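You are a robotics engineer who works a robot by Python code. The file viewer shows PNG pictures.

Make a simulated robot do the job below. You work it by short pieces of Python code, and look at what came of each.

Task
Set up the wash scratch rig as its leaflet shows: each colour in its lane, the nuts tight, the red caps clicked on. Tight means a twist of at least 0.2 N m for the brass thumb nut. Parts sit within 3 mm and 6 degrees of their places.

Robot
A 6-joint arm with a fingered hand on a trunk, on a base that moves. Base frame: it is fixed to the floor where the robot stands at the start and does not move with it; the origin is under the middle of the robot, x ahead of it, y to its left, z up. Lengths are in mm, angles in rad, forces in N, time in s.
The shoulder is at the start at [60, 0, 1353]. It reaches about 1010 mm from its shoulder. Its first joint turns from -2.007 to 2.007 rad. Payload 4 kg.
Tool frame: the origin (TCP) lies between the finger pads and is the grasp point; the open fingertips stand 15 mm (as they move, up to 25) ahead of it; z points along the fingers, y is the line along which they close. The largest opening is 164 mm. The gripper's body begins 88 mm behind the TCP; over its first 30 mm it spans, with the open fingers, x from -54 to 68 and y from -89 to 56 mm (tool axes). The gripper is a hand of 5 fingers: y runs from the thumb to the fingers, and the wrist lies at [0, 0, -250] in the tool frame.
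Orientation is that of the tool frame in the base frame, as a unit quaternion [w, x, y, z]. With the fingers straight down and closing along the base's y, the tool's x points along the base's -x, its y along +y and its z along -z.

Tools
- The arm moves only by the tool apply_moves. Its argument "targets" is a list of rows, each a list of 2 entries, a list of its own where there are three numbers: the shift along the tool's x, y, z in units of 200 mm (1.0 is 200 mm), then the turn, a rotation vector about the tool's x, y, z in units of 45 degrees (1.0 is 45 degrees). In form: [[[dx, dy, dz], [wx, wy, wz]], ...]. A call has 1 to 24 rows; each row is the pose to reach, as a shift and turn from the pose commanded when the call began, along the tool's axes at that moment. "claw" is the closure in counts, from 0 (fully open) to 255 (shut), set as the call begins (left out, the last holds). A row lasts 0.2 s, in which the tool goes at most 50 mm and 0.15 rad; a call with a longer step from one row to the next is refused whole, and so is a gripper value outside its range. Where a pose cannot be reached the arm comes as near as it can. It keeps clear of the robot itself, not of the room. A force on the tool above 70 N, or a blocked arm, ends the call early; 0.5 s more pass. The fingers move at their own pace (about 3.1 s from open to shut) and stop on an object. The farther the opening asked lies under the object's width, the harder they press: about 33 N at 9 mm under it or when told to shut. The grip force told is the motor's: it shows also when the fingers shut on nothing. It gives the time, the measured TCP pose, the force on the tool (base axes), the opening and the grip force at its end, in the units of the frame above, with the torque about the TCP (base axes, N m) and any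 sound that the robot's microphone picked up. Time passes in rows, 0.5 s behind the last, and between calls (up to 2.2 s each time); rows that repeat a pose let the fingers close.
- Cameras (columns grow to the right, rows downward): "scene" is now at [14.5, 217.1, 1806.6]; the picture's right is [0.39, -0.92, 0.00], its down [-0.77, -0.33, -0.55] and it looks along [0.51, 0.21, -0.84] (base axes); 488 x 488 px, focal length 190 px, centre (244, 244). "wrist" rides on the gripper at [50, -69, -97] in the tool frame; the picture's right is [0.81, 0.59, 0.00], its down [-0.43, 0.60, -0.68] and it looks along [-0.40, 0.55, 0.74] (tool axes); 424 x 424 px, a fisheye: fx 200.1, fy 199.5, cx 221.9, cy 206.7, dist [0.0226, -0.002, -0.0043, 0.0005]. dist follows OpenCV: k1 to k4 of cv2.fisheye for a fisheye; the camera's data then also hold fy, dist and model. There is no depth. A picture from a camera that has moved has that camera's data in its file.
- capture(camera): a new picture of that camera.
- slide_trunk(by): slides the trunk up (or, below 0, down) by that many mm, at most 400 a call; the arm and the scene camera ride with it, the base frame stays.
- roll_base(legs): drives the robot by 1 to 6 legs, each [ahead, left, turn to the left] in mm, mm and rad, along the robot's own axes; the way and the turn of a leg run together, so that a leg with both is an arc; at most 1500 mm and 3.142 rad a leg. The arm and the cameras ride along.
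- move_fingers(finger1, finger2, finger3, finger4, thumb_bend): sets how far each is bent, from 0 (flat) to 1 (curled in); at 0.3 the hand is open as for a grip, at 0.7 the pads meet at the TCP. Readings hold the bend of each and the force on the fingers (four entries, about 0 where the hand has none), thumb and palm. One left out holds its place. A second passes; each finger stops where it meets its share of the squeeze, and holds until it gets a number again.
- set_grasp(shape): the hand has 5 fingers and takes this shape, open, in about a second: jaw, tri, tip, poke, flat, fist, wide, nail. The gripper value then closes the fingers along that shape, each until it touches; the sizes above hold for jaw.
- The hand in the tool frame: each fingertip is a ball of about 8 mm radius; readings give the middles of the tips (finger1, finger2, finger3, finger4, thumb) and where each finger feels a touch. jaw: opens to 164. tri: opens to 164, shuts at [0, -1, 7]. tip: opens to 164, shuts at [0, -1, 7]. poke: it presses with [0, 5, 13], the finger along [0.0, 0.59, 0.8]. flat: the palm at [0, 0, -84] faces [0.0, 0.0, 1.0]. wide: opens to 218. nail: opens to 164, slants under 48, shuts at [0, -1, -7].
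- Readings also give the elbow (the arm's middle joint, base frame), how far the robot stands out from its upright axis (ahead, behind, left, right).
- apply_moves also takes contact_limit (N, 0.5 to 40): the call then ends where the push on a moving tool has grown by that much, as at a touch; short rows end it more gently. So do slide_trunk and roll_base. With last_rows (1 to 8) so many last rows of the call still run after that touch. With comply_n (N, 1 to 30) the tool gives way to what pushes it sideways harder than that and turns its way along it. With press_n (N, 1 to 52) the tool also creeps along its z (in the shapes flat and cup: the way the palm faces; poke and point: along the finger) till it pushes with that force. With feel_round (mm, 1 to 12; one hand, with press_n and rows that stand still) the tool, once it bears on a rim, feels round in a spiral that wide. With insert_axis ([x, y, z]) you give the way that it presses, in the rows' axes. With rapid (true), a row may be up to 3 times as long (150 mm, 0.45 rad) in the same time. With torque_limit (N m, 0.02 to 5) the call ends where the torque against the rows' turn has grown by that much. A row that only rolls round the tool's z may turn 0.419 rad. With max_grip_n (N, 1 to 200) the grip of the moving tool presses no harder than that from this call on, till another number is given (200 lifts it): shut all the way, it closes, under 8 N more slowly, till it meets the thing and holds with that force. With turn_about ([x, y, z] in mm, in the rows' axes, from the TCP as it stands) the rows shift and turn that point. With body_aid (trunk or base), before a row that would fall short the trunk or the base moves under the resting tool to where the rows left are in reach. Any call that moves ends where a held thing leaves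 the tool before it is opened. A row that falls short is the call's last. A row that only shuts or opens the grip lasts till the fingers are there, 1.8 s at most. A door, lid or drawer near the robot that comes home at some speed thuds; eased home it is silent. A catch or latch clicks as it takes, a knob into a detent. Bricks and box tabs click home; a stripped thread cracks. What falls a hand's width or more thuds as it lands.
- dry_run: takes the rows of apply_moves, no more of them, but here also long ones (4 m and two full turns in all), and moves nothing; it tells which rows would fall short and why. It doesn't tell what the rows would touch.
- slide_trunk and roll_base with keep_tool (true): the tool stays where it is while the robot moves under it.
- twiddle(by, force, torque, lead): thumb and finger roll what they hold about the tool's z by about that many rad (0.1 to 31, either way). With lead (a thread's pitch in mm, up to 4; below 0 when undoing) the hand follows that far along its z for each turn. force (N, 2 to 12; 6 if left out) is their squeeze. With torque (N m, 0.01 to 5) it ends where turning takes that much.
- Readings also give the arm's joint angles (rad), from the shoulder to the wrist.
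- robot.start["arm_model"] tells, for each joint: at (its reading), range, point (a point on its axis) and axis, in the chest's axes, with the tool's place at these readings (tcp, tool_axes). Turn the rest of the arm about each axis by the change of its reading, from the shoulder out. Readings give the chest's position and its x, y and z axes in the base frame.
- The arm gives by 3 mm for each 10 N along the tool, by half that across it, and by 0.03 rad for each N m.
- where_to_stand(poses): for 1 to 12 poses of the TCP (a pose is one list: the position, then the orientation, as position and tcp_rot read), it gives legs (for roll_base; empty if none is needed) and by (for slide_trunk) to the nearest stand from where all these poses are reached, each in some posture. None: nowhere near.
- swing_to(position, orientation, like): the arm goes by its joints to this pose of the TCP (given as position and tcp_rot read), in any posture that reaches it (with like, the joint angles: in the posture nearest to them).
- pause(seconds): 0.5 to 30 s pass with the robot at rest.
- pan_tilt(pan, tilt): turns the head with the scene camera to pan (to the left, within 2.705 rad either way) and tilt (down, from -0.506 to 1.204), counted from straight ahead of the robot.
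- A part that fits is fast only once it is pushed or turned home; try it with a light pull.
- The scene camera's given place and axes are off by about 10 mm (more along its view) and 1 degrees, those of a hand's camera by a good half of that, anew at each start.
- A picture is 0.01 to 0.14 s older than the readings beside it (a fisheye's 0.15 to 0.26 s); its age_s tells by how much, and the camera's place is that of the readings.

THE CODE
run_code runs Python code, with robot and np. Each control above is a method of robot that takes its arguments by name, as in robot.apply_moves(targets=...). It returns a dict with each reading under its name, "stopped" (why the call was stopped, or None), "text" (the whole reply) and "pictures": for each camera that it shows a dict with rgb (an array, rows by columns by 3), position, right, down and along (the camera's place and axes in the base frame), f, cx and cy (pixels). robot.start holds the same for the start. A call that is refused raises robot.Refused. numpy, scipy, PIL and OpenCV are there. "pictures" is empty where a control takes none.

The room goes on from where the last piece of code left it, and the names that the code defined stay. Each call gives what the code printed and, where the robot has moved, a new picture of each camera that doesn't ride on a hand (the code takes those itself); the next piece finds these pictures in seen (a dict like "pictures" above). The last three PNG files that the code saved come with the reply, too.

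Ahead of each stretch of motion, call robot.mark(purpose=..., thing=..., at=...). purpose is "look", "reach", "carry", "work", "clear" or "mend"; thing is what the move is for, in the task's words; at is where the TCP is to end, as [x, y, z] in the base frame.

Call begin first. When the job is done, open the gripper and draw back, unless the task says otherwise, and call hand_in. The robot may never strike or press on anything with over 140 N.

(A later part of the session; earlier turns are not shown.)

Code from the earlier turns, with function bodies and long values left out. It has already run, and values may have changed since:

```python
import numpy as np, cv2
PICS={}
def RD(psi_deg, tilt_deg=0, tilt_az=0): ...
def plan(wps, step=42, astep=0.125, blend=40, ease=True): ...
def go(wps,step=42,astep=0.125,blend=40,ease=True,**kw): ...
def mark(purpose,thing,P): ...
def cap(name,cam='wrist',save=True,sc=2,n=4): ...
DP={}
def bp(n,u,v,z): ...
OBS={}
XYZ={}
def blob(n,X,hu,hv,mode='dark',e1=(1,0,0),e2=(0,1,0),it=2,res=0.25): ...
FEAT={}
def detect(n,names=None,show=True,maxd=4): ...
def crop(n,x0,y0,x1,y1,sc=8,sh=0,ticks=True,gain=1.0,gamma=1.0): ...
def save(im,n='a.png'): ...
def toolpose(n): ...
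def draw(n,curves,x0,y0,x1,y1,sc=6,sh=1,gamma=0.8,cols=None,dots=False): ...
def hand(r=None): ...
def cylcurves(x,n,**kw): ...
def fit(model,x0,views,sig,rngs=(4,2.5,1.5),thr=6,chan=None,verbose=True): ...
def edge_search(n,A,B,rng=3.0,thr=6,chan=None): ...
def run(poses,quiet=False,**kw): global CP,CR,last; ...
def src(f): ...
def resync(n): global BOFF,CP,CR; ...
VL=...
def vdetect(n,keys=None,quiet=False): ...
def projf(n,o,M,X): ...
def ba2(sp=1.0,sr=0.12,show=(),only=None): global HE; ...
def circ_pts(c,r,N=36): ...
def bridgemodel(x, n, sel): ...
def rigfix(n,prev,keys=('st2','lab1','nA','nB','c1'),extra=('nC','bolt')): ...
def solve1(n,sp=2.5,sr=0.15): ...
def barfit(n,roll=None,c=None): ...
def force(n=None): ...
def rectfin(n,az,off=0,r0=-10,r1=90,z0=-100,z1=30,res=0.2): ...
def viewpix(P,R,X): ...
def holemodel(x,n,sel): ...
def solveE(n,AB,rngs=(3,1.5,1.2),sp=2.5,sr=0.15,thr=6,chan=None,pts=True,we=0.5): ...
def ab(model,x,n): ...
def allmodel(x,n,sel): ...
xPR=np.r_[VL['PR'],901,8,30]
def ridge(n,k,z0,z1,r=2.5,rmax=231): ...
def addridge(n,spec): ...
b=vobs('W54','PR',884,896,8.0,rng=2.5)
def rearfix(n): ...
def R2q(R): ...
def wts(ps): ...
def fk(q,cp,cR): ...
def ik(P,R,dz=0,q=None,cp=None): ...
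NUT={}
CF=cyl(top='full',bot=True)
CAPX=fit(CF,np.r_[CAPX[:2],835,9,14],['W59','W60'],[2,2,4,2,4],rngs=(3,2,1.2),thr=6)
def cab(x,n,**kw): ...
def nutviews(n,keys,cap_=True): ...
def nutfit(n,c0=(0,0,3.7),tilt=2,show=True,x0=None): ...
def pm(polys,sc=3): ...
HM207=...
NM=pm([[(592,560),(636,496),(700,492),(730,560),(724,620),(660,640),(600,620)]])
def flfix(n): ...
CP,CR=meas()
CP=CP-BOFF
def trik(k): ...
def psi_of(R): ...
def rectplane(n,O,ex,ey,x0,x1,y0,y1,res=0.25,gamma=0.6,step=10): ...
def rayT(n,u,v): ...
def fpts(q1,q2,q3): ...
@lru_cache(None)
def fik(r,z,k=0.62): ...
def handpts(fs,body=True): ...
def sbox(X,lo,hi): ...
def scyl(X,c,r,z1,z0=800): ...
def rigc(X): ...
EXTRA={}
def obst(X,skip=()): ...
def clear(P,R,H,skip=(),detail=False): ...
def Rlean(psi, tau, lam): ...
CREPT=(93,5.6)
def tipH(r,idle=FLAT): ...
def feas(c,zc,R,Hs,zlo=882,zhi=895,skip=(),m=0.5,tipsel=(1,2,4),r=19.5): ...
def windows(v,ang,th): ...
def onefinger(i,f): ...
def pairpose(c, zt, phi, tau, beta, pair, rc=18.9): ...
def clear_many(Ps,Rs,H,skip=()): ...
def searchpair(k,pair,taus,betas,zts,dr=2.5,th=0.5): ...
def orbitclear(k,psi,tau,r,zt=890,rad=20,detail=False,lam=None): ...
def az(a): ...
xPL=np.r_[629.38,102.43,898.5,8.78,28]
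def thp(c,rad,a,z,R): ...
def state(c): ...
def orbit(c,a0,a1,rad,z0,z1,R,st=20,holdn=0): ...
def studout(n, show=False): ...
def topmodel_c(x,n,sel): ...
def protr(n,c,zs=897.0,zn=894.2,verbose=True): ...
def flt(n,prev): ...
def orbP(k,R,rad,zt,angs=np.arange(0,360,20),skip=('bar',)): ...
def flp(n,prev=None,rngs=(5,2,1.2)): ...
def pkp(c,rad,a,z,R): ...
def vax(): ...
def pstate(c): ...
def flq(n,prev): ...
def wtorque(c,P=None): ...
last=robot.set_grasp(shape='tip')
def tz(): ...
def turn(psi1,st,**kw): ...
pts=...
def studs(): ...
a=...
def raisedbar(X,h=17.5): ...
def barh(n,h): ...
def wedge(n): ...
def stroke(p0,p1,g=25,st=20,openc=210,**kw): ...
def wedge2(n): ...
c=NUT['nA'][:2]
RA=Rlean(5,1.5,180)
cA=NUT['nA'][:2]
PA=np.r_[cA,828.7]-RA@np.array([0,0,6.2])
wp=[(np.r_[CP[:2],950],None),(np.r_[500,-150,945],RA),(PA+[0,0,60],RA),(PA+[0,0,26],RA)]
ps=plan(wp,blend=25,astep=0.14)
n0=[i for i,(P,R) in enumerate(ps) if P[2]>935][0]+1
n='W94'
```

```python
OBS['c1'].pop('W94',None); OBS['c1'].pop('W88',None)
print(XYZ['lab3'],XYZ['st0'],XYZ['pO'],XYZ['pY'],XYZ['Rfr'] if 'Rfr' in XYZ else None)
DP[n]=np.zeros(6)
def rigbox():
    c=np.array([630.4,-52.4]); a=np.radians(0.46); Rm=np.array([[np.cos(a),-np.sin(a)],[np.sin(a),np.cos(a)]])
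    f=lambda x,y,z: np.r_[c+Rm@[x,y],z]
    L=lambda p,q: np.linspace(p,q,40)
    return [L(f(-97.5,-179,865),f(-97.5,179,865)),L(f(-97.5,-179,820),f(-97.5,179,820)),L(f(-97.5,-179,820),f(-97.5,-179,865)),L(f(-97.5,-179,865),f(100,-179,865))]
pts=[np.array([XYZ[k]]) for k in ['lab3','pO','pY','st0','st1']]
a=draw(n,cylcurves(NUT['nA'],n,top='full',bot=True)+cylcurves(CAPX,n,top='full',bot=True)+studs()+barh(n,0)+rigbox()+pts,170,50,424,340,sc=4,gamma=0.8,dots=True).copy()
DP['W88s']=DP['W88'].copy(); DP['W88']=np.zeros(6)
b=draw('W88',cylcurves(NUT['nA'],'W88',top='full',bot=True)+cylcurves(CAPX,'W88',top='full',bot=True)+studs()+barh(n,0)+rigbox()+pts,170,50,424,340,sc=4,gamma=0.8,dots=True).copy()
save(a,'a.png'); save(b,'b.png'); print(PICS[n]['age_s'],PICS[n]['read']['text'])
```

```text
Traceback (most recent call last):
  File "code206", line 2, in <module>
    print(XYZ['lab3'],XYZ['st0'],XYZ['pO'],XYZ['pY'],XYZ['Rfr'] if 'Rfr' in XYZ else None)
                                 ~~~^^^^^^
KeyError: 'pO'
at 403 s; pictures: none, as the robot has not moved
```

```python
print({k:v.round(1).tolist() for k,v in XYZ.items()})
DP[n]=np.zeros(6)
def rigbox():
    c=np.array([630.4,-52.4]); a=np.radians(0.46); Rm=np.array([[np.cos(a),-np.sin(a)],[np.sin(a),np.cos(a)]])
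    f=lambda x,y,z: np.r_[c+Rm@[x,y],z]
    L=lambda p,q: np.linspace(p,q,40)
    return [L(f(-97.5,-179,865),f(-97.5,179,865)),L(f(-97.5,-179,820),f(-97.5,179,820)),L(f(-97.5,-179,820),f(-97.5,-179,865)),L(f(-97.5,-179,865),f(100,-179,865))]
pts=[np.array([XYZ[k]]) for k in ['lab3','st0','st1']]
a=draw(n,cylcurves(NUT['nA'],n,top='full',bot=True)+cylcurves(CAPX,n,top='full',bot=True)+studs()+barh(n,0)+rigbox()+pts,170,50,424,340,sc=4,gamma=0.8,dots=True).copy()
DP['W88']=np.zeros(6)
b=draw('W88',cylcurves(NUT['nA'],'W88',top='full',bot=True)+cylcurves(CAPX,'W88',top='full',bot=True)+studs()+barh(n,0)+rigbox()+pts,170,50,424,340,sc=4,gamma=0.8,dots=True).copy()
save(a,'a.png'); save(b,'b.png'); print(PICS[n]['age_s'],PICS[n]['read']['text'])
```

```text
{'g000': [568.9, 78.2, 865.2], 'g001': [569.7, 26.3, 865.2], 'g010': [691.6, 78.8, 865.3], 'g011': [692.4, 27.2, 865.2], 'e01': [709.1, 53.2, 865.2], 'st0': [730.6, 53.1, 899.4], 'g100': [569.7, 8.1, 865.2], 'g101': [570.0, -43.5, 865.3], 'g110': [692.7, 9.1, 865.2], 'g111': [692.7, -42.9, 865.2], 'e11': [709.6, -16.7, 865.2], 'st1': [730.9, -16.9, 899.5], 'g200': [570.0, -61.6, 865.2], 'g201': [570.4, -113.2, 865.3], 'g210': [692.7, -61.5, 865.3], 'g211': [693.1, -112.7, 865.1], 'e21': [709.9, -87.0, 865.3], 'st2': [731.2, -87.0, 899.5], 'g300': [570.5, -131.7, 865.2], 'g310': [693.1, -131.0, 865.3], 'g311': [693.4, -182.7, 865.2], 'e31': [710.2, -157.1, 865.2], 'st3': [731.8, -156.7, 899.3], 'lab1': [540.9, -18.1, 864.5], 'lab3': [541.7, -158.0, 864.1], 'nA': [484.0, -217.0, 832.2], 'nB': [459.4, -71.2, 831.4], 'c1': [458.6, -115.7, 831.1], 'nD': [616.9, 174.1, 831.9], 'w1': [616.9, 228.0, 838.8], 'w2': [608.7, 369.2, 839.8], 'c2': [605.9, 294.9, 831.9], 'L1': [702.6, 243.7, 908.8], 'L2': [750.8, 243.7, 981.3], 'L3': [694.7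, 242.7, 890.6], 'Rfl': [444.5, -222.1, 826.8], 'Rbl': [488.6, -221.3, 827.2], 'Rbr': [489.1, -370.6, 842.7], 'Bfl': [512.2, -282.7, 836.6], 'Bbl': [555.6, -282.5, 837.1], 'Bbr': [557.9, -432.3, 835.8], 'Bfr': [514.4, -433.1, 834.7], 'Kfl': [578.6, -283.3, 836.5], 'Kfr': [580.9, -431.6, 833.9], 'Hbr': [712.4, -409.7, 836.3], 'Dfr': [533.1, -231.2, 862.6], 'Kbl': [621.8, -283.2, 835.4], 'Hfl': [651.4, -264.6, 832.7], 'Hbl': [695.8, -259.2, 838.1], 'Rfr': [447.3, -370.8, 841.7], 'pG': [773.3, -425.0, 901.4], 'pP': [770.2, -376.3, 903.4], 'pY': [773.1, -329.5, 900.3], 'nC': [476.1, 28.0, 831.8], 'bolt': [518.3, -53.3, 825.8], 'bh0': [553.2, 192.6, 844.9], 'bh1': [552.4, 242.3, 846.4], 'bh2': [551.7, 313.2, 845.3], 'sRL': [691.4, 103.4, 898.4], 'pL': [629.3, 102.5, 924.8], 'fLa': [654.8, 92.0, 869.3], 'fLb': [654.6, 114.0, 869.6], 'fLc': [604.9, 113.4, 870.0], 'sFL': [567.2, 102.2, 898.4], 'sFR': [569.8, -207.9, 895.8], 'ah0': [449.9, 167.3, 836.6], 'rh0': [493.2, 204.4, 836.9], 'w3': [614.8, 468.7, 839.9], 'w4': [461.2, 109.1, 838.8]}
0.225 time: 403.0
position: [525.6, 59.0, 859.1]
tcp_rot: [0.004, 0.457, 0.889, 0.01]
ft_force: [0.3, 0.3, 0.2]
wrist_torque: [-0.03, 0.0, -0.01]
gripper_width: 31.6
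finger_force: 0.1
shape: tip
bend: [0.0, 0.63, 0.63, 0.0, 0.62]
finger forces: [0.0, 0.0, 0.0, 0.0, 0.0, 0.0]
fingertips: [[113.5, -37.1, -10.9], [13.4, 18.0, 6.2], [-13.6, 19.0, 5.7], [-113.2, -37.2, -10.7], [0.2, -23.2, 6.5]]
joint angles: [0.44, 0.492, 0.0, 2.321, 0.042, 0.309, -0.543]
elbow: [351.0, 35.3, 1480.2]
joints allow a turn about the tool's z of: [3.491, -2.443]
trunk travel left (down, up): [-716.0, 274.0]
robot x, y, heading: [105.9, -23.2, 0.556]
stands out: [460.0, 334.0, 315.0, 308.0]
chest position: [104.0, -17.6, 1187.6]
chest axes: [[0.8488, 0.5287, -0.0011], [-0.5287, 0.8488, -0.0002], [0.0008, 0.0007, 1.0]]
head pan, tilt: [-0.25, 0.949]
at 403 s; pictures: a.png, b.png
```

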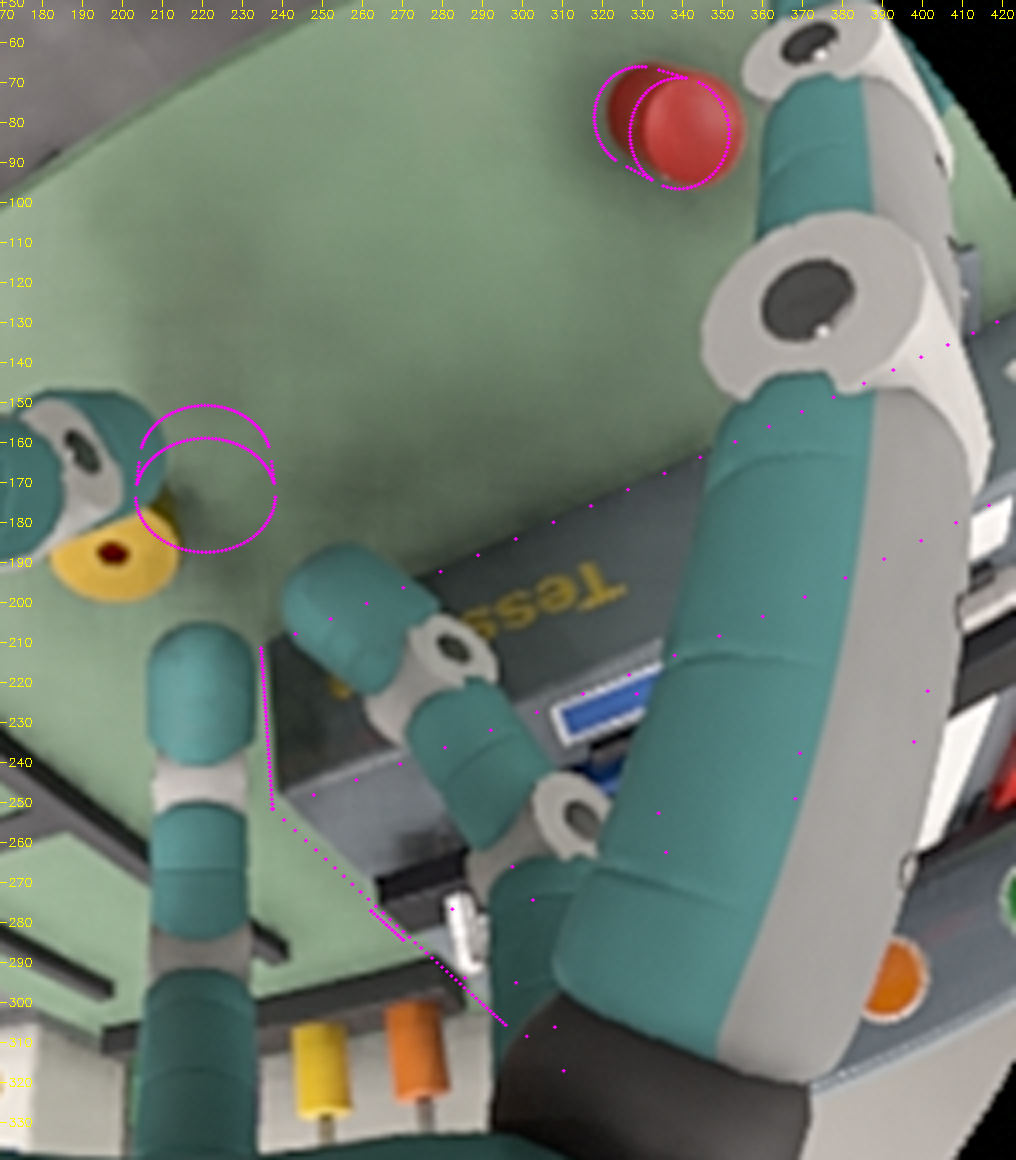

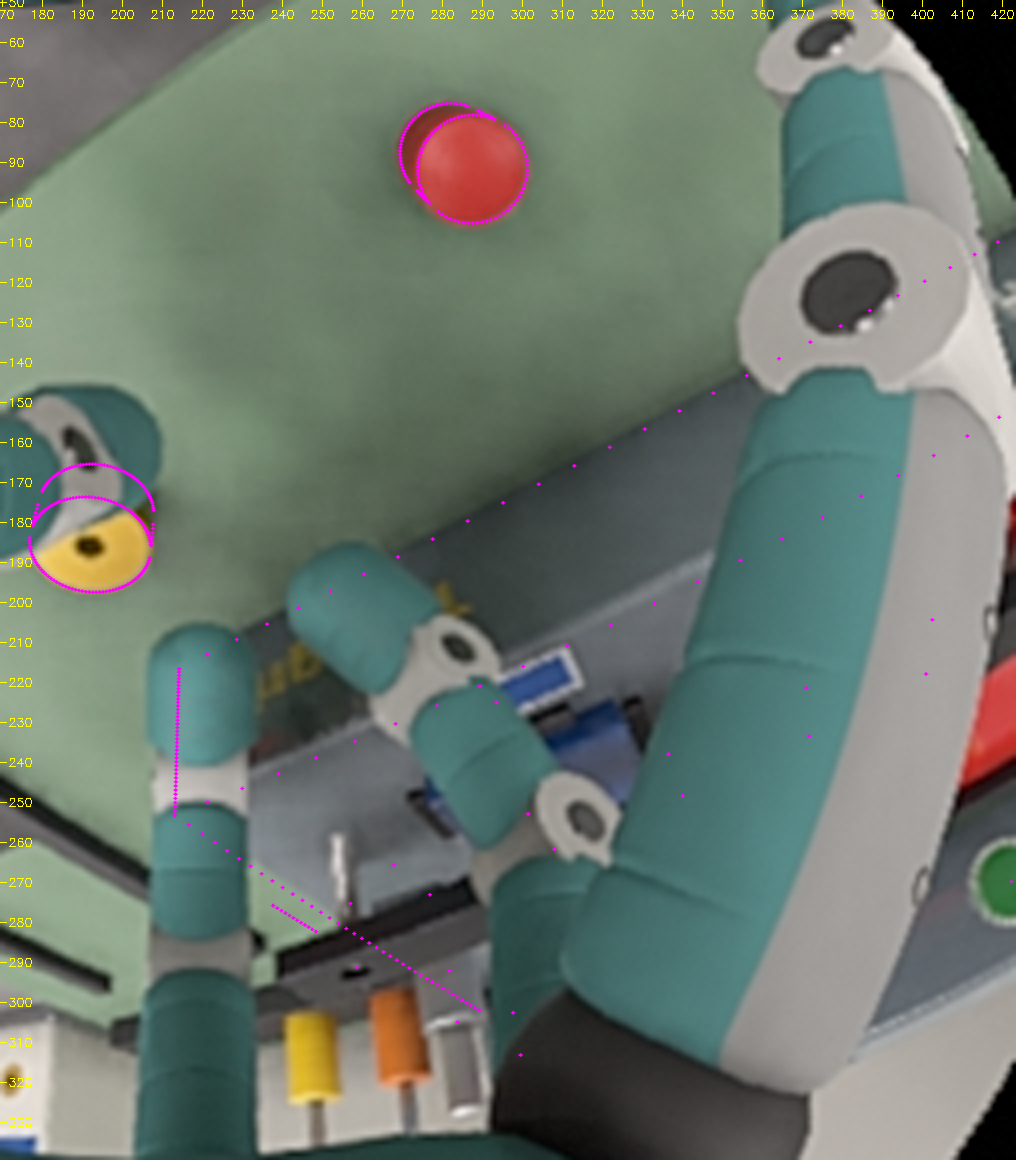

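```python
OBS['lab3'].pop(n,None); DP[n]=np.zeros(6)
print(detect(n,names=['st2','st1'],maxd=10))
def lineab(p,q,inside,m=25):
    A=np.linspace(p,q,m); return A,A+np.array(inside,float)
src(ab); src(edge_search); src(circ_pts)
OBS['sFR'][n]=np.array([287.0,291.0])
solveE(n,[cab(CAPX,n,top='full',bot=True)],rngs=(5,3,1.2))
q=bp(n,198,188.2,831); print(q)
PICS[n]['mask']=HM207
x=fit(CF,np.r_[q,12.8,12,0,0],[n],[2,2,1,0.05,0.1,0,0],rngs=(3,2,1.2),thr=6)
save(draw(n,cylcurves(x,n,top='full',bot=True)+cylcurves(CAPX,n,top='full',bot=True)+studs()+barh(n,0)+rigbox()+pts,170,50,424,340,sc=4,gamma=0.8,dots=True),'a.png')
```

```text
['st2']

20: model x, n model x, n None () () 

2: 
3: pj n, A () ->a pj n, B () ->b, b a [-] ->t, t np linalg norm t 1 ('axis',) None None None [] 1e-09 [+] [/=] ->t np stack t None None 1 [] t None None 0 [] 1 () ->nn 
4: np arange rng 0.5 [-] rng 0.51 [+] 0.125 () ->ss, a None None None [] ss None None None None [] nn None None None [] [*] [+] ->uv 
5: sample spl n () uv () sample spl n () uv, t None None None [] 0.7 [*] [+] () [+] sample spl n () uv, t None None None [] 0.7 [*] [-] () [+] 3 [/] ->pr 
6: callable chan () IF_FALSE chan pr () (Ellipsis, None) [] ->pr 
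7: chan IF_NONE pr np array chan float () [@] (Ellipsis, None) [] ->pr 
8: np linalg norm pr None None 8 None [] pr None None None -8 [] [-] 2 ('axis',) ->g, ss 4 -4 ->sc 
9: g np exp -0.5 sc, rng 1.2 [*] [/] 2 [**] [*] () [*] ->gw, gw argmax 1 () ->i np arange len a () () ->N 
10: range 6 () ->_ 
11: np minimum i 1 [+] len sc () 1 [-] () ->ip np maximum i 1 [-] 0 () ->im np where g N ip [] g N i [] [>] ip np where g N im [] g N i [] [>] im i () () ->i 
12: g N i [] thr [>] i 0 [>] [&] i len sc () 1 [-] [<] [&] np hypot a None None 0 [] 221.9 [-] a None None 1 [] 206.7 [-] () 224 [<] [&] a min 1 () 3 [>] [&] a max 1 () 420 [<] [&] ->ok 
13: PICS n [] get 'mask' () ->m 
14: m IF_NONE ok m np clip a None None 1 [] round () astype int () 0 423 () np clip a None None 0 [] round () astype int () 0 423 () [] [&=] ->ok 
15: a, sc i [] None None None [] nn [*] [+] nn ok 

2: 
3: np linspace 0 2 np pi [*] N False ('endpoint',) ->a np c_ c 0 [] r np cos a () [*] [+] c 1 [] r np sin a () [*] [+] np full N, c 2 [] () [] ->A np c_ c 0 [] r np cos a 0.02 [+] () [*] [+] c 1 [] r np sin a 0.02 [+] () [*] [+] np full N, c 2 [] () [] ->B, A B 
W94 TCP [ 482.19 -219.58  860.05] rot [-0.12  0.37  0.  ] off [-1.65 -2.58 -0.85] sd [0.19 0.17 0.34] edges 96 0.24 {'st2': 2.3, 'sFR': 1.3}
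[ 486.42 -242.11  831.  ]
x [ 485.84 -241.99  831.28   12.81   12.      0.      0.  ] sd [0.55 0.4  0.75 0.05 0.1  0.   0.  ] [('W94', 66, 0.06)]
at 403 s; pictures: a.png
```

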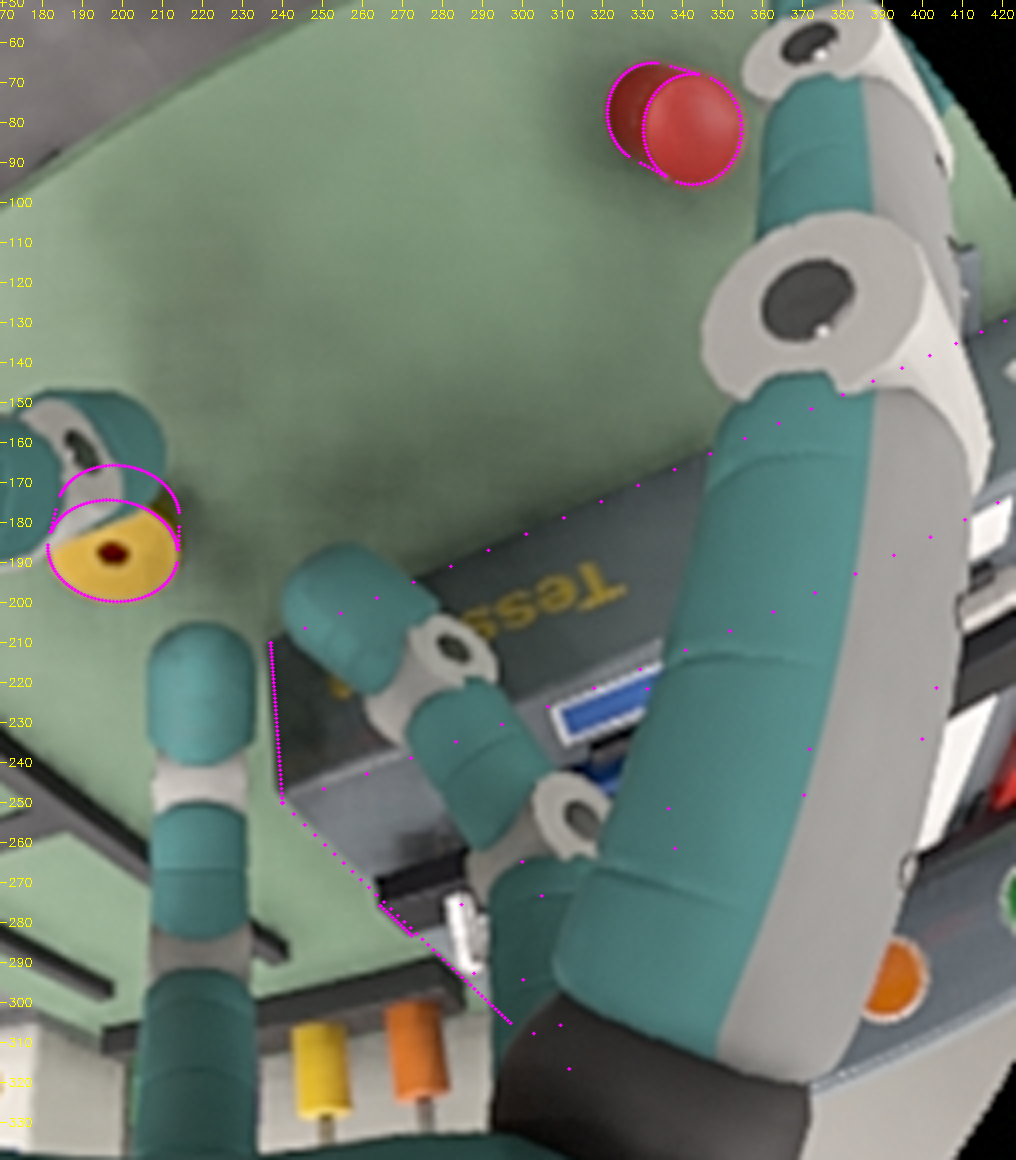

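```python
NUT['nA']=x[:5].copy(); c=NUT['nA'][:2]
for psi in(0,5,10,15,20,25,30):
    R=Rlean(psi,0,180); P=np.r_[c,828.7]-R@np.array([0,0,6.2])
    print(psi,clear(P,R,tipH(22),skip=('table',),detail=10),clear(P,R,tipH(18,(105,-5)),skip=('table',),detail=10),(c+105*az(psi-108)).round(),(c+105*az(psi+108)).round())
```

```text
0 {'deck': (-2.1, 'f2M'), 'c1': (6.7, 'f1D'), 'rack': (8.4, 'f4D')} {'deck': (0.1, 'f2M'), 'rack': (2.6, 'f4D')} [ 453. -342.] [ 453. -142.]
5 {'deck': (0.4, 'f2M'), 'rack': (8.4, 'f4D')} {'deck': (2.6, 'f2M'), 'rack': (2.6, 'f4D')} [ 462. -344.] [ 445. -145.]
10 {'deck': (3.3, 'f2M'), 'rack': (8.4, 'f4D')} {'deck': (5.2, 'f2P'), 'rack': (2.6, 'f4D')} [ 471. -346.] [ 437. -149.]
15 {'deck': (6.6, 'f2M'), 'rack': (8.4, 'f4D')} {'deck': (8.2, 'f2P'), 'rack': (2.6, 'f4D')} [ 480. -347.] [ 429. -154.]
20 {'rack': (8.4, 'f4D')} {'rack': (2.6, 'f4D')} [ 490. -347.] [ 421. -159.]
25 {'deck': (9.7, 'f3M'), 'rack': (8.4, 'f4D')} {'deck': (9.5, 'f3M'), 'rack': (2.6, 'f4D')} [ 499. -346.] [ 414. -165.]
30 {'deck': (5.6, 'f3M'), 'rack': (8.4, 'f4D')} {'deck': (5.5, 'f3M'), 'rack': (2.6, 'f4D')} [ 508. -345.] [ 408. -172.]
at 403 s; pictures: none, as the robot has not moved
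```

```python
resync('W94')
RA=RD(20); PA=np.r_[c,834.7]
mark('reach','brass thumb nut',PA)
go([(np.r_[c,851],RA)],step=14,astep=0.1)
cap('W95',sc=3); n='W95'; DP[n]=DP['W94'].copy(); PICS[n]['mask']=HM207
save(draw(n,cylcurves(NUT['nA'],n,top='full',bot=True)+cylcurves(CAPX,n,top='full',bot=True)+studs()+barh(n,0)+rigbox()+pts,170,50,424,340,sc=4,gamma=0.8,dots=True),'a.png')
```

```text
resync [ 482.19 -219.58  860.05] BOFF [ 0.05  2.37 -0.95]
t 404.3  pos [ 486.82 -240.86  850.1 ] err [ 0.99  1.13 -0.9 ] rerr [ 0.38 -0.28 -0.02] F [-0.34  0.2  -0.2 ] Tq [-0.02  0.    0.01] w 31.6 gf 0.1
at 404 s; pictures: scene, W95.png, a.png
```

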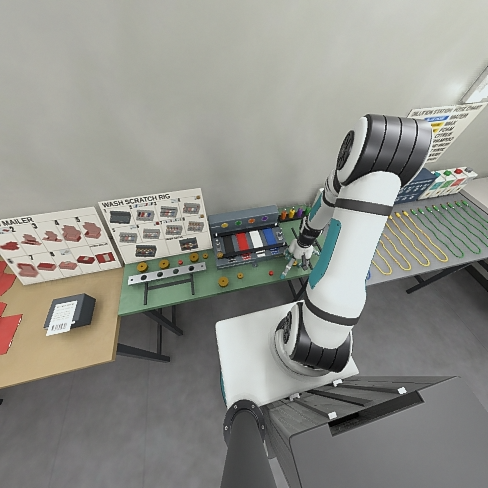

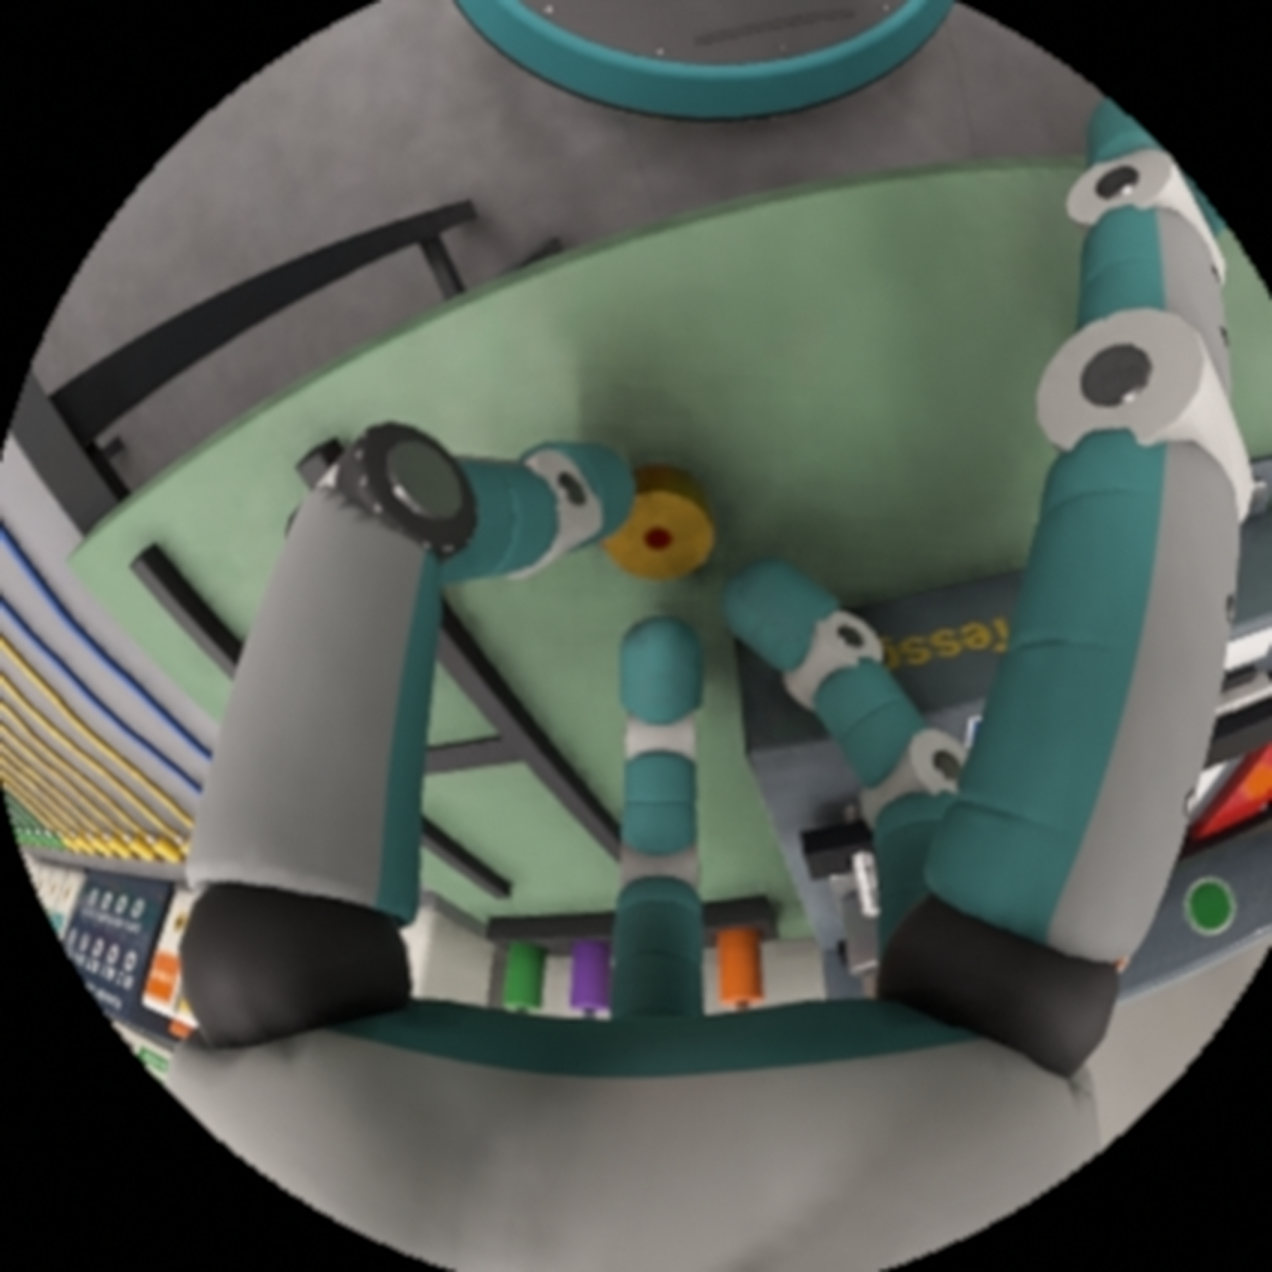

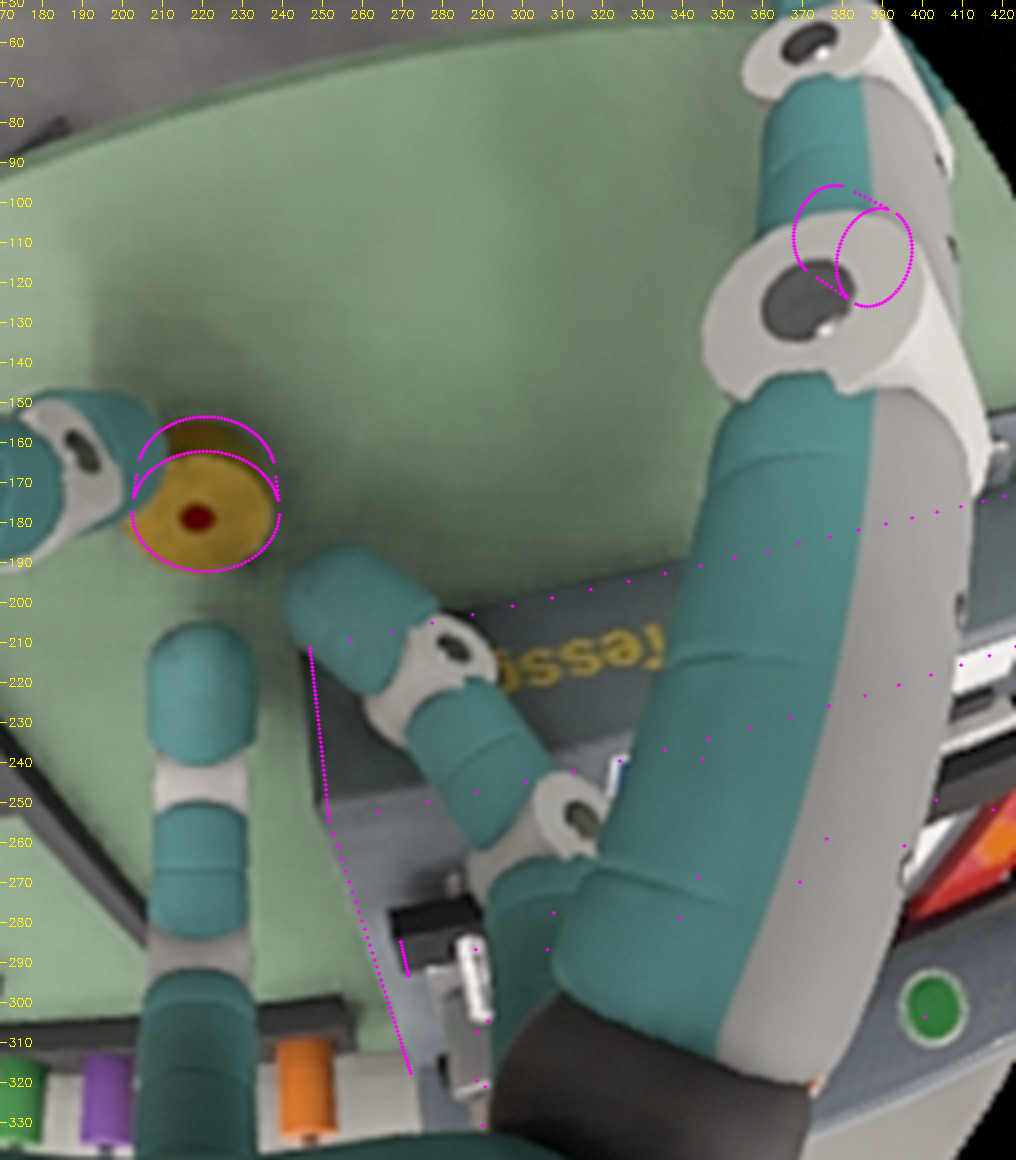

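```python
x=fit(CF,np.r_[NUT['nA'][:3]+[0,-1,0],12.8,12,0,0],[n],[2,2,2,0.05,0.1,0,0],rngs=(3,2,1.2),thr=5)
P,R=toolpose(n); d=x[:3]-P; print('nut rel',d)
q=bp(n,218.8,178.8,x[2]); print('hole',q-P)
tgt=np.r_[CP[:2]+d[:2],CP[2]-20]
ps=[(np.r_[tgt[:2],CP[2]-2],CR)]+[(np.r_[tgt[:2],CP[2]-2-3.6*i],CR) for i in range(1,6)]
r=run(ps,contact_limit=4); print(last.get('touch'))
```

```text
x [ 486.52 -243.68  830.44   12.78   12.06    0.      0.  ] sd [0.41 0.13 0.6  0.05 0.1  0.   0.  ] [('W95', 116, 0.2)]
nut rel [ -0.6   -0.48 -20.54]
hole [ -0.58  -0.56 -20.54]
t 406.1 STOP pos [ 485.99 -241.29  836.4 ] err [ 0.75  1.17 -0.95] rerr [ 0.32 -0.03 -0.02] F [ 0.83 -1.54  1.2 ] Tq [-0.02  0.04  0.03] w 31.1 gf 0.0
   ['touch: [-, -, -, -, [-0.1, -25.6, 15.5]]', "stopped in row 6: the force on the tool changed by as much as was asked; the commanded pose now lies on the row's line, as far along as the tool got"]
[None, None, None, None, [-0.1, -25.6, 15.5]]
at 406 s; pictures: scene
```

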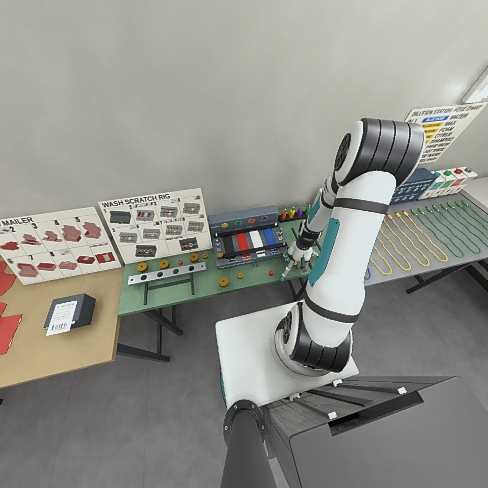

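```python
cap('W96',sc=3); n='W96'; DP[n]=DP['W94'].copy(); PICS[n]['mask']=HM207
x=nutfit(n,c0=(0,0,5),tilt=0); hand()
```

```text
x [ 485.49 -242.52  833.27   12.69   12.07    0.      0.  ] sd [0.51 0.2  0.77 0.05 0.09 0.   0.  ] [('W96', 96, 0.19)]
  nut top in hand [0.98 0.45 4.12] hole [ 485.57 -242.53  833.27] bottom [ 485.49 -242.52  821.27]
tips [[113.5, -37.1, -10.9], [13.4, 18.0, 6.2], [-13.6, 19.0, 5.7], [-113.2, -37.2, -10.7], [0.1, -23.0, 6.9]] bend [0.0, 0.63, 0.63, 0.0, 0.63] ff [0.0, 0.0, 0.1, 0.0, 1.6, 0.1]
at 406 s; pictures: W96.png, a.png
```

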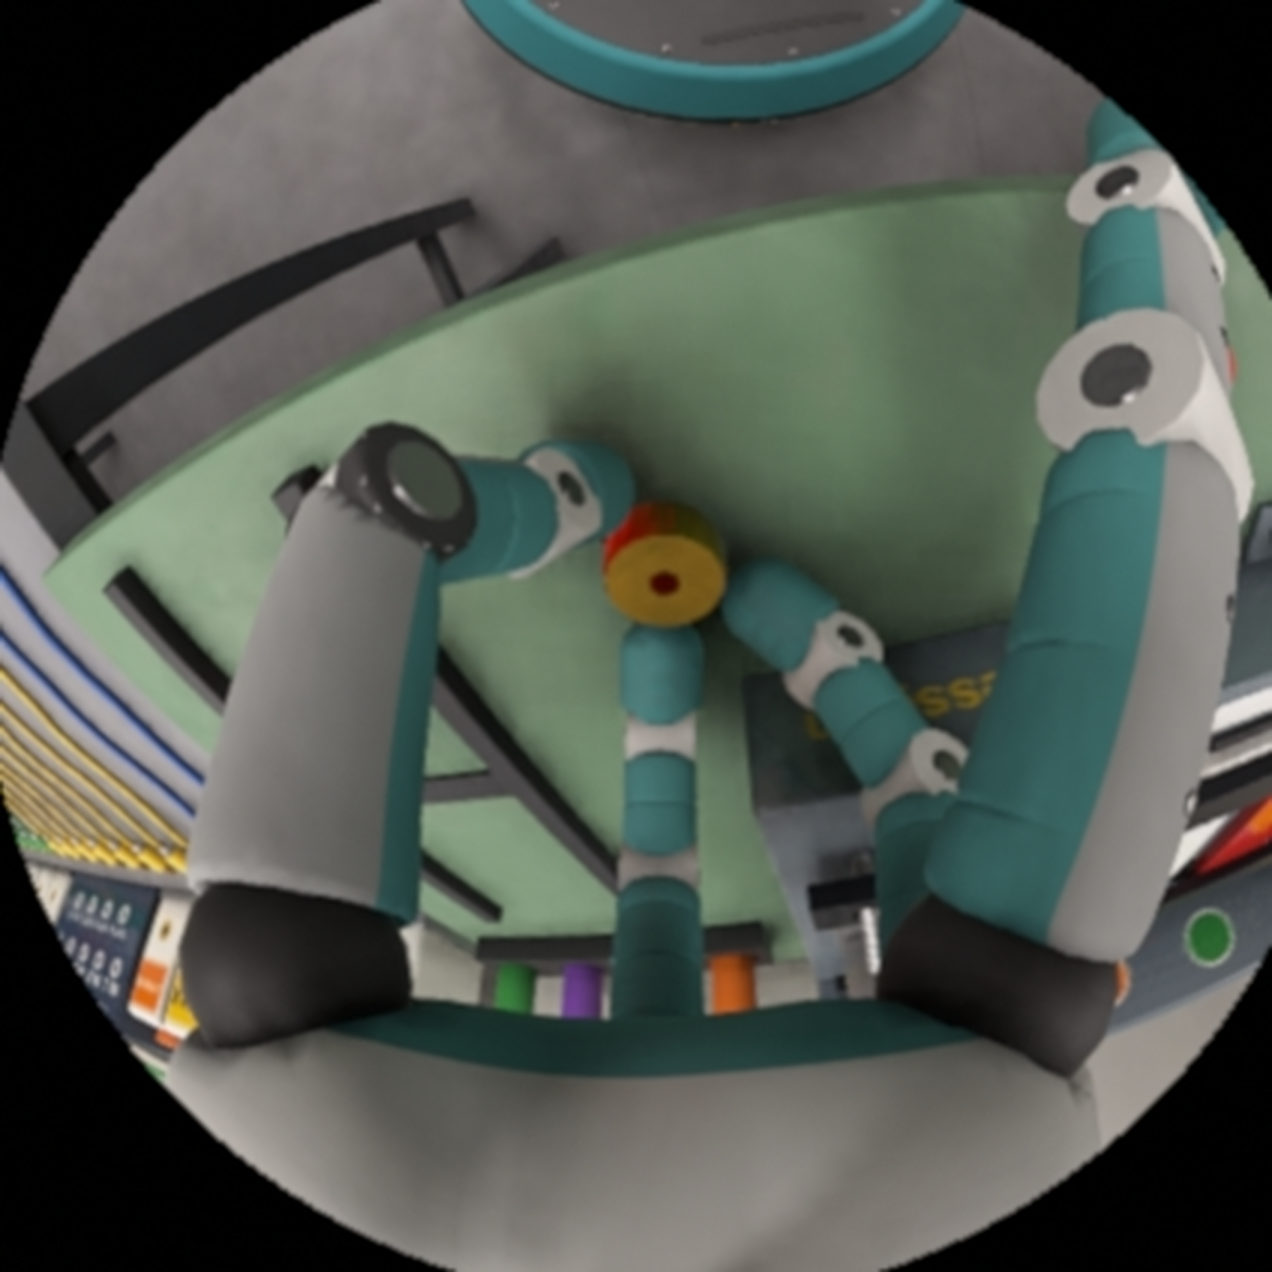

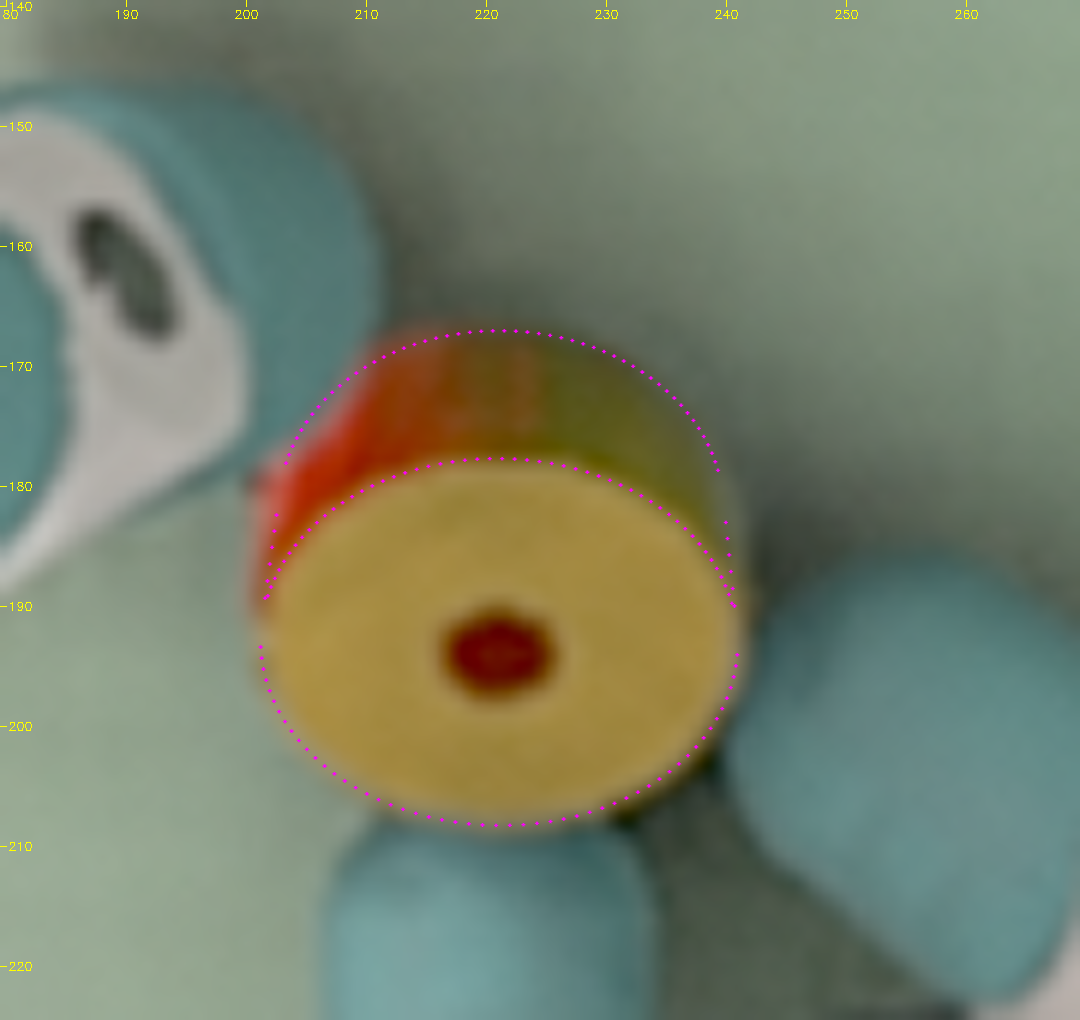

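```python
P0=CP+[0,0,-0.5]
run([(P0,CR)]*2,claw=255,max_grip_n=10); print(last.get('touch'))
if last['gripper_width']>22 and sum(t is not None for t in last['touch'])>=3:
    mark('carry','brass thumb nut',[*VL['FR'],900.5])
    R0=RD(0)
    wp=[(CP+[0,0,45],None),(np.r_[505,-232,930],RD(10)),(np.r_[VL['FR'],932],R0),(np.r_[VL['FR'],920],R0)]
    ps=plan(wp,step=30,blend=20)
    print([round(clear(P,R,tipH(18,CREPT),skip=('table',)),1) for P,R in ps])
    run(ps+[ps[-1]])
cap('W97',sc=3); hand()
```

```text
t 407.6  pos [ 486.54 -241.15  836.1 ] err [ 1.3   1.31 -0.75] rerr [ 0.32 -0.03 -0.02] F [-0.34  0.2   2.1 ] Tq [0.   0.07 0.  ] w 23.5 gf 10.2
   ['touch: [-, [8.9, 11.2, 5.5], [-8.6, 10.1, 5.8], -, [0.1, -13.6, 8.2]]']
[None, [8.9, 11.2, 5.5], [-8.6, 10.1, 5.8], None, [0.1, -13.6, 8.2]]
[np.float64(5.2), np.float64(19.3), np.float64(30.7), np.float64(42.3), np.float64(29.2), np.float64(20.1), np.float64(20.0), np.float64(14.6)]
t 410.2  pos [ 568.58 -206.08  918.6 ] err [-0.94  1.99 -1.4 ] rerr [ 0.17 -0.3   0.27] F [-0.19  0.46 -0.1 ] Tq [-0.04  0.03  0.03] w 23.5 gf 9.9
   ['touch: [-, [8.8, 11.0, 6.4], [-7.7, 11.3, 6.0], -, [0.3, -11.8, 6.2]]']
tips [[98.4, -32.0, 1.0], [11.7, 16.6, 5.6], [-11.2, 15.9, 5.7], [-92.8, -30.4, 4.1], [-0.5, -18.1, 6.7]] bend [0.18, 0.65, 0.65, 0.25, 0.65] ff [0.0, 5.5, 5.1, 0.0, 8.8, 0.0]
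at 410 s; pictures: scene, W97.png
```

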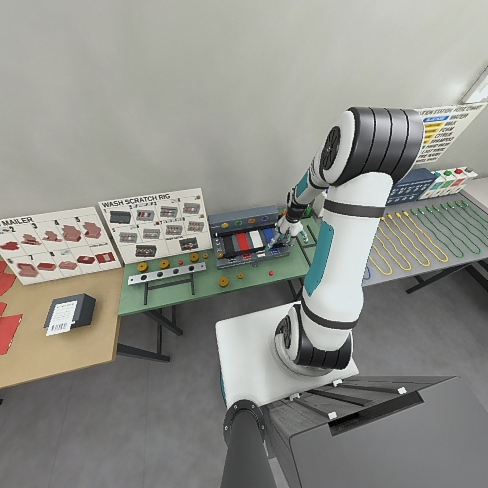

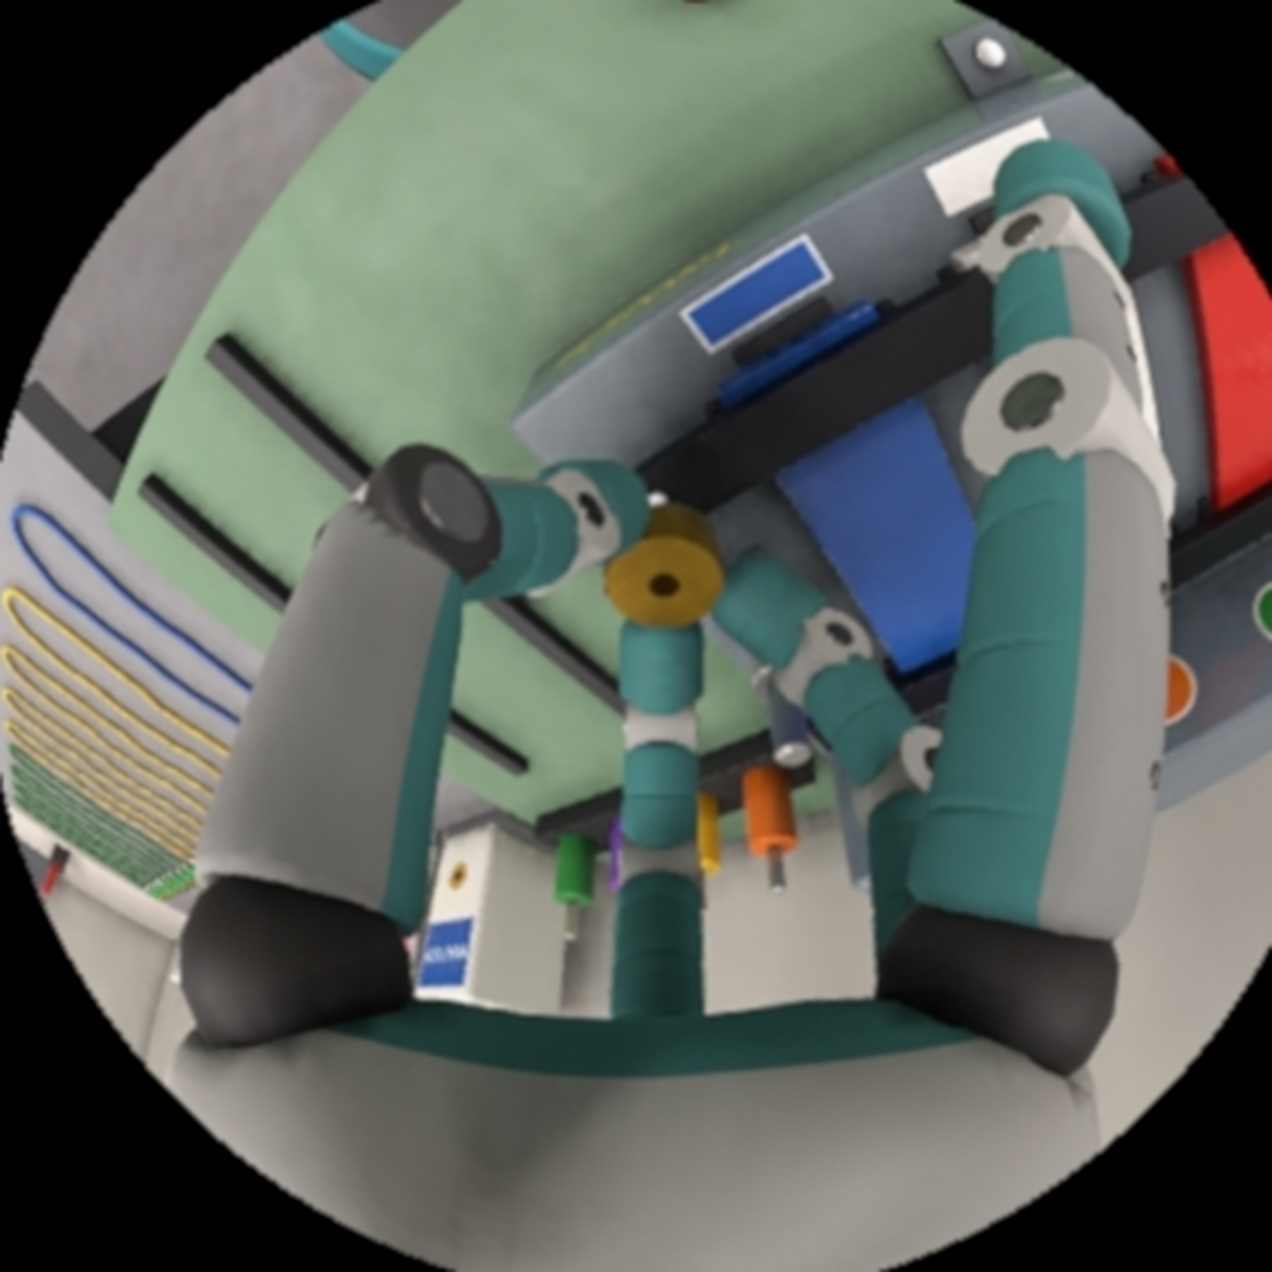

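```python
n='W97'; DP[n]=np.zeros(6); PICS[n]['mask']=NM
for k in ['nA','nB']: XYZ.pop(k,None)
print(detect(n,names=['lab3','bolt'],maxd=6),xPL)
src(blob); print(FEAT['lab3'],FEAT['bolt'])
xPR=xPL.copy(); xPR[:2]=VL.get('PR',(631.7,-207.6))
save(draw(n,cylcurves(xPR,n,top='full',bot=True)+studs()+barh(n,0)+rigbox()+pts+[np.array([XYZ['bolt']])],160,0,400,280,sc=5,gamma=0.7,dots=True),'a.png')
```

```text
['lab3'] [629.38 102.43 898.5    8.78  28.  ]

30: 
31: np array X float () ->X 
32: range it () ->k 
33: patch n, X hu, hv res, e1 e2 () ->im, P ->uv 
34: np hypot uv (Ellipsis, 0) [] 221.9 [-] uv (Ellipsis, 1) [] 206.7 [-] () 222 [>] any () IF_TRUE uv min () 1 [bool(<)] IF_TRUE uv max () 422 [bool(>)] IF_FALSE 
35: np concatenate im 0 [] im -1 [] im None None 0 [] im None None -1 [] () ->bd np median bd 0 () ->bg 
36: mode 'dark' [bool(==)] IF_FALSE bg mean () im mean -1 () [-] ->g 
37: mode 'bright' [bool(==)] IF_FALSE im mean -1 () bg mean () [-] ->g 
38: mode 'sat' [bool(==)] IF_FALSE im max -1 () im min -1 () [-] ->g, g np median np r_ g 0 [] g -1 [] g None None 0 [] g None None -1 [] [] () [-] ->g 
39: mode 'red' [bool(==)] IF_FALSE im (Ellipsis, 0) [] im (Ellipsis, 1) [] [-] ->g, g np median np r_ g 0 [] g -1 [] g None None 0 [] g None None -1 [] [] () [-] ->g 
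40: mode 'brass' [bool(==)] IF_FALSE im (Ellipsis, 0) [] im (Ellipsis, 2) [] [-] ->g, g np median np r_ g 0 [] g -1 [] g None None 0 [] g None None -1 [] [] () [-] ->g 
41: g shape ->h ->w g h 4 [//] 3 h [*] 4 [//] w 4 [//] 3 w [*] 4 [//] [] ->c np percentile c 97 () ->top 
42: top 10 [bool(<)] IF_FALSE 
43: ndi label g 0.55 top [*] [>] () ->lab ->nl lab h 4 [//] 3 h [*] 4 [//] w 4 [//] 3 w [*] 4 [//] [] ->ids ids ids 0 [>] [] ->ids 
44: ndi binary_fill_holes lab np bincount ids () argmax () [==] () ->m 
45: P m [] mean 0 () ->X m 0 [] any () IF_TRUE m -1 [] any () IF_TRUE m None None 0 [] any () IF_TRUE m None None -1 [] any () ->edge 
46: edge IF_FALSE 
47: pj n, X () X m sum () res [*] res [*] 
Traceback (most recent call last):
  File "code214", line 4, in <module>
    src(blob); print(FEAT['lab3'],FEAT['bolt'])
                                  ~~~~^^^^^^^^
KeyError: 'bolt'
at 410 s; pictures: none, as the robot has not moved
```

```python
xPR=xPL.copy(); xPR[:2]=(631.7,-207.6)
solve1(n)
pin=lambda c: np.r_[c[:2],925.4,4.3,1]
save(draw(n,cylcurves(pin(xPR),n,top='full',bot=False)+studs()+barh(n,0)+rigbox()+pts+[np.array([XYZ['bolt']])],160,0,400,280,sc=5,gamma=0.7,dots=True),'a.png')
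save(draw(n,[np.array([[*VL['FR'],z] for z in (880.5,884,888)])],200,145,245,190,sc=22,gamma=0.5,dots=True),'b.png')
for k in ['W60','W61','W62','W63','W64','W65','W66']: print(k,PICS[k]['tcp'],toolpose(k)[0],round(psi_of(PICS[k]['R'])))
```

```text
W97 TCP [ 568.74 -206.28  919.4 ] rot [ 0.2  -0.31  0.25] off [-0.78  1.79 -0.6 ] sd [0.67 0.24 2.42] res {'lab3': 0.0} []
W60 [441.06 -68.2  886.3 ] [442.31 -67.28 886.14] 0
W61 [460.23 -71.54 847.7 ] [460.11 -71.78 848.5 ] 0
W62 [460.84 -69.93 836.3 ] [459.67 -70.32 834.72] 0
W63 [568.69 103.41 924.5 ] [568.25 104.23 925.44] 0
W64 [567.67 101.11 910.8 ] [567.67 101.06 912.45] 0
W65 [567.51 101.43 911.  ] [567.55 101.09 912.53] 0
W66 [567.2 101.5 900.2] [566.7  102.49 900.58] 0
at 410 s; pictures: a.png, b.png
```

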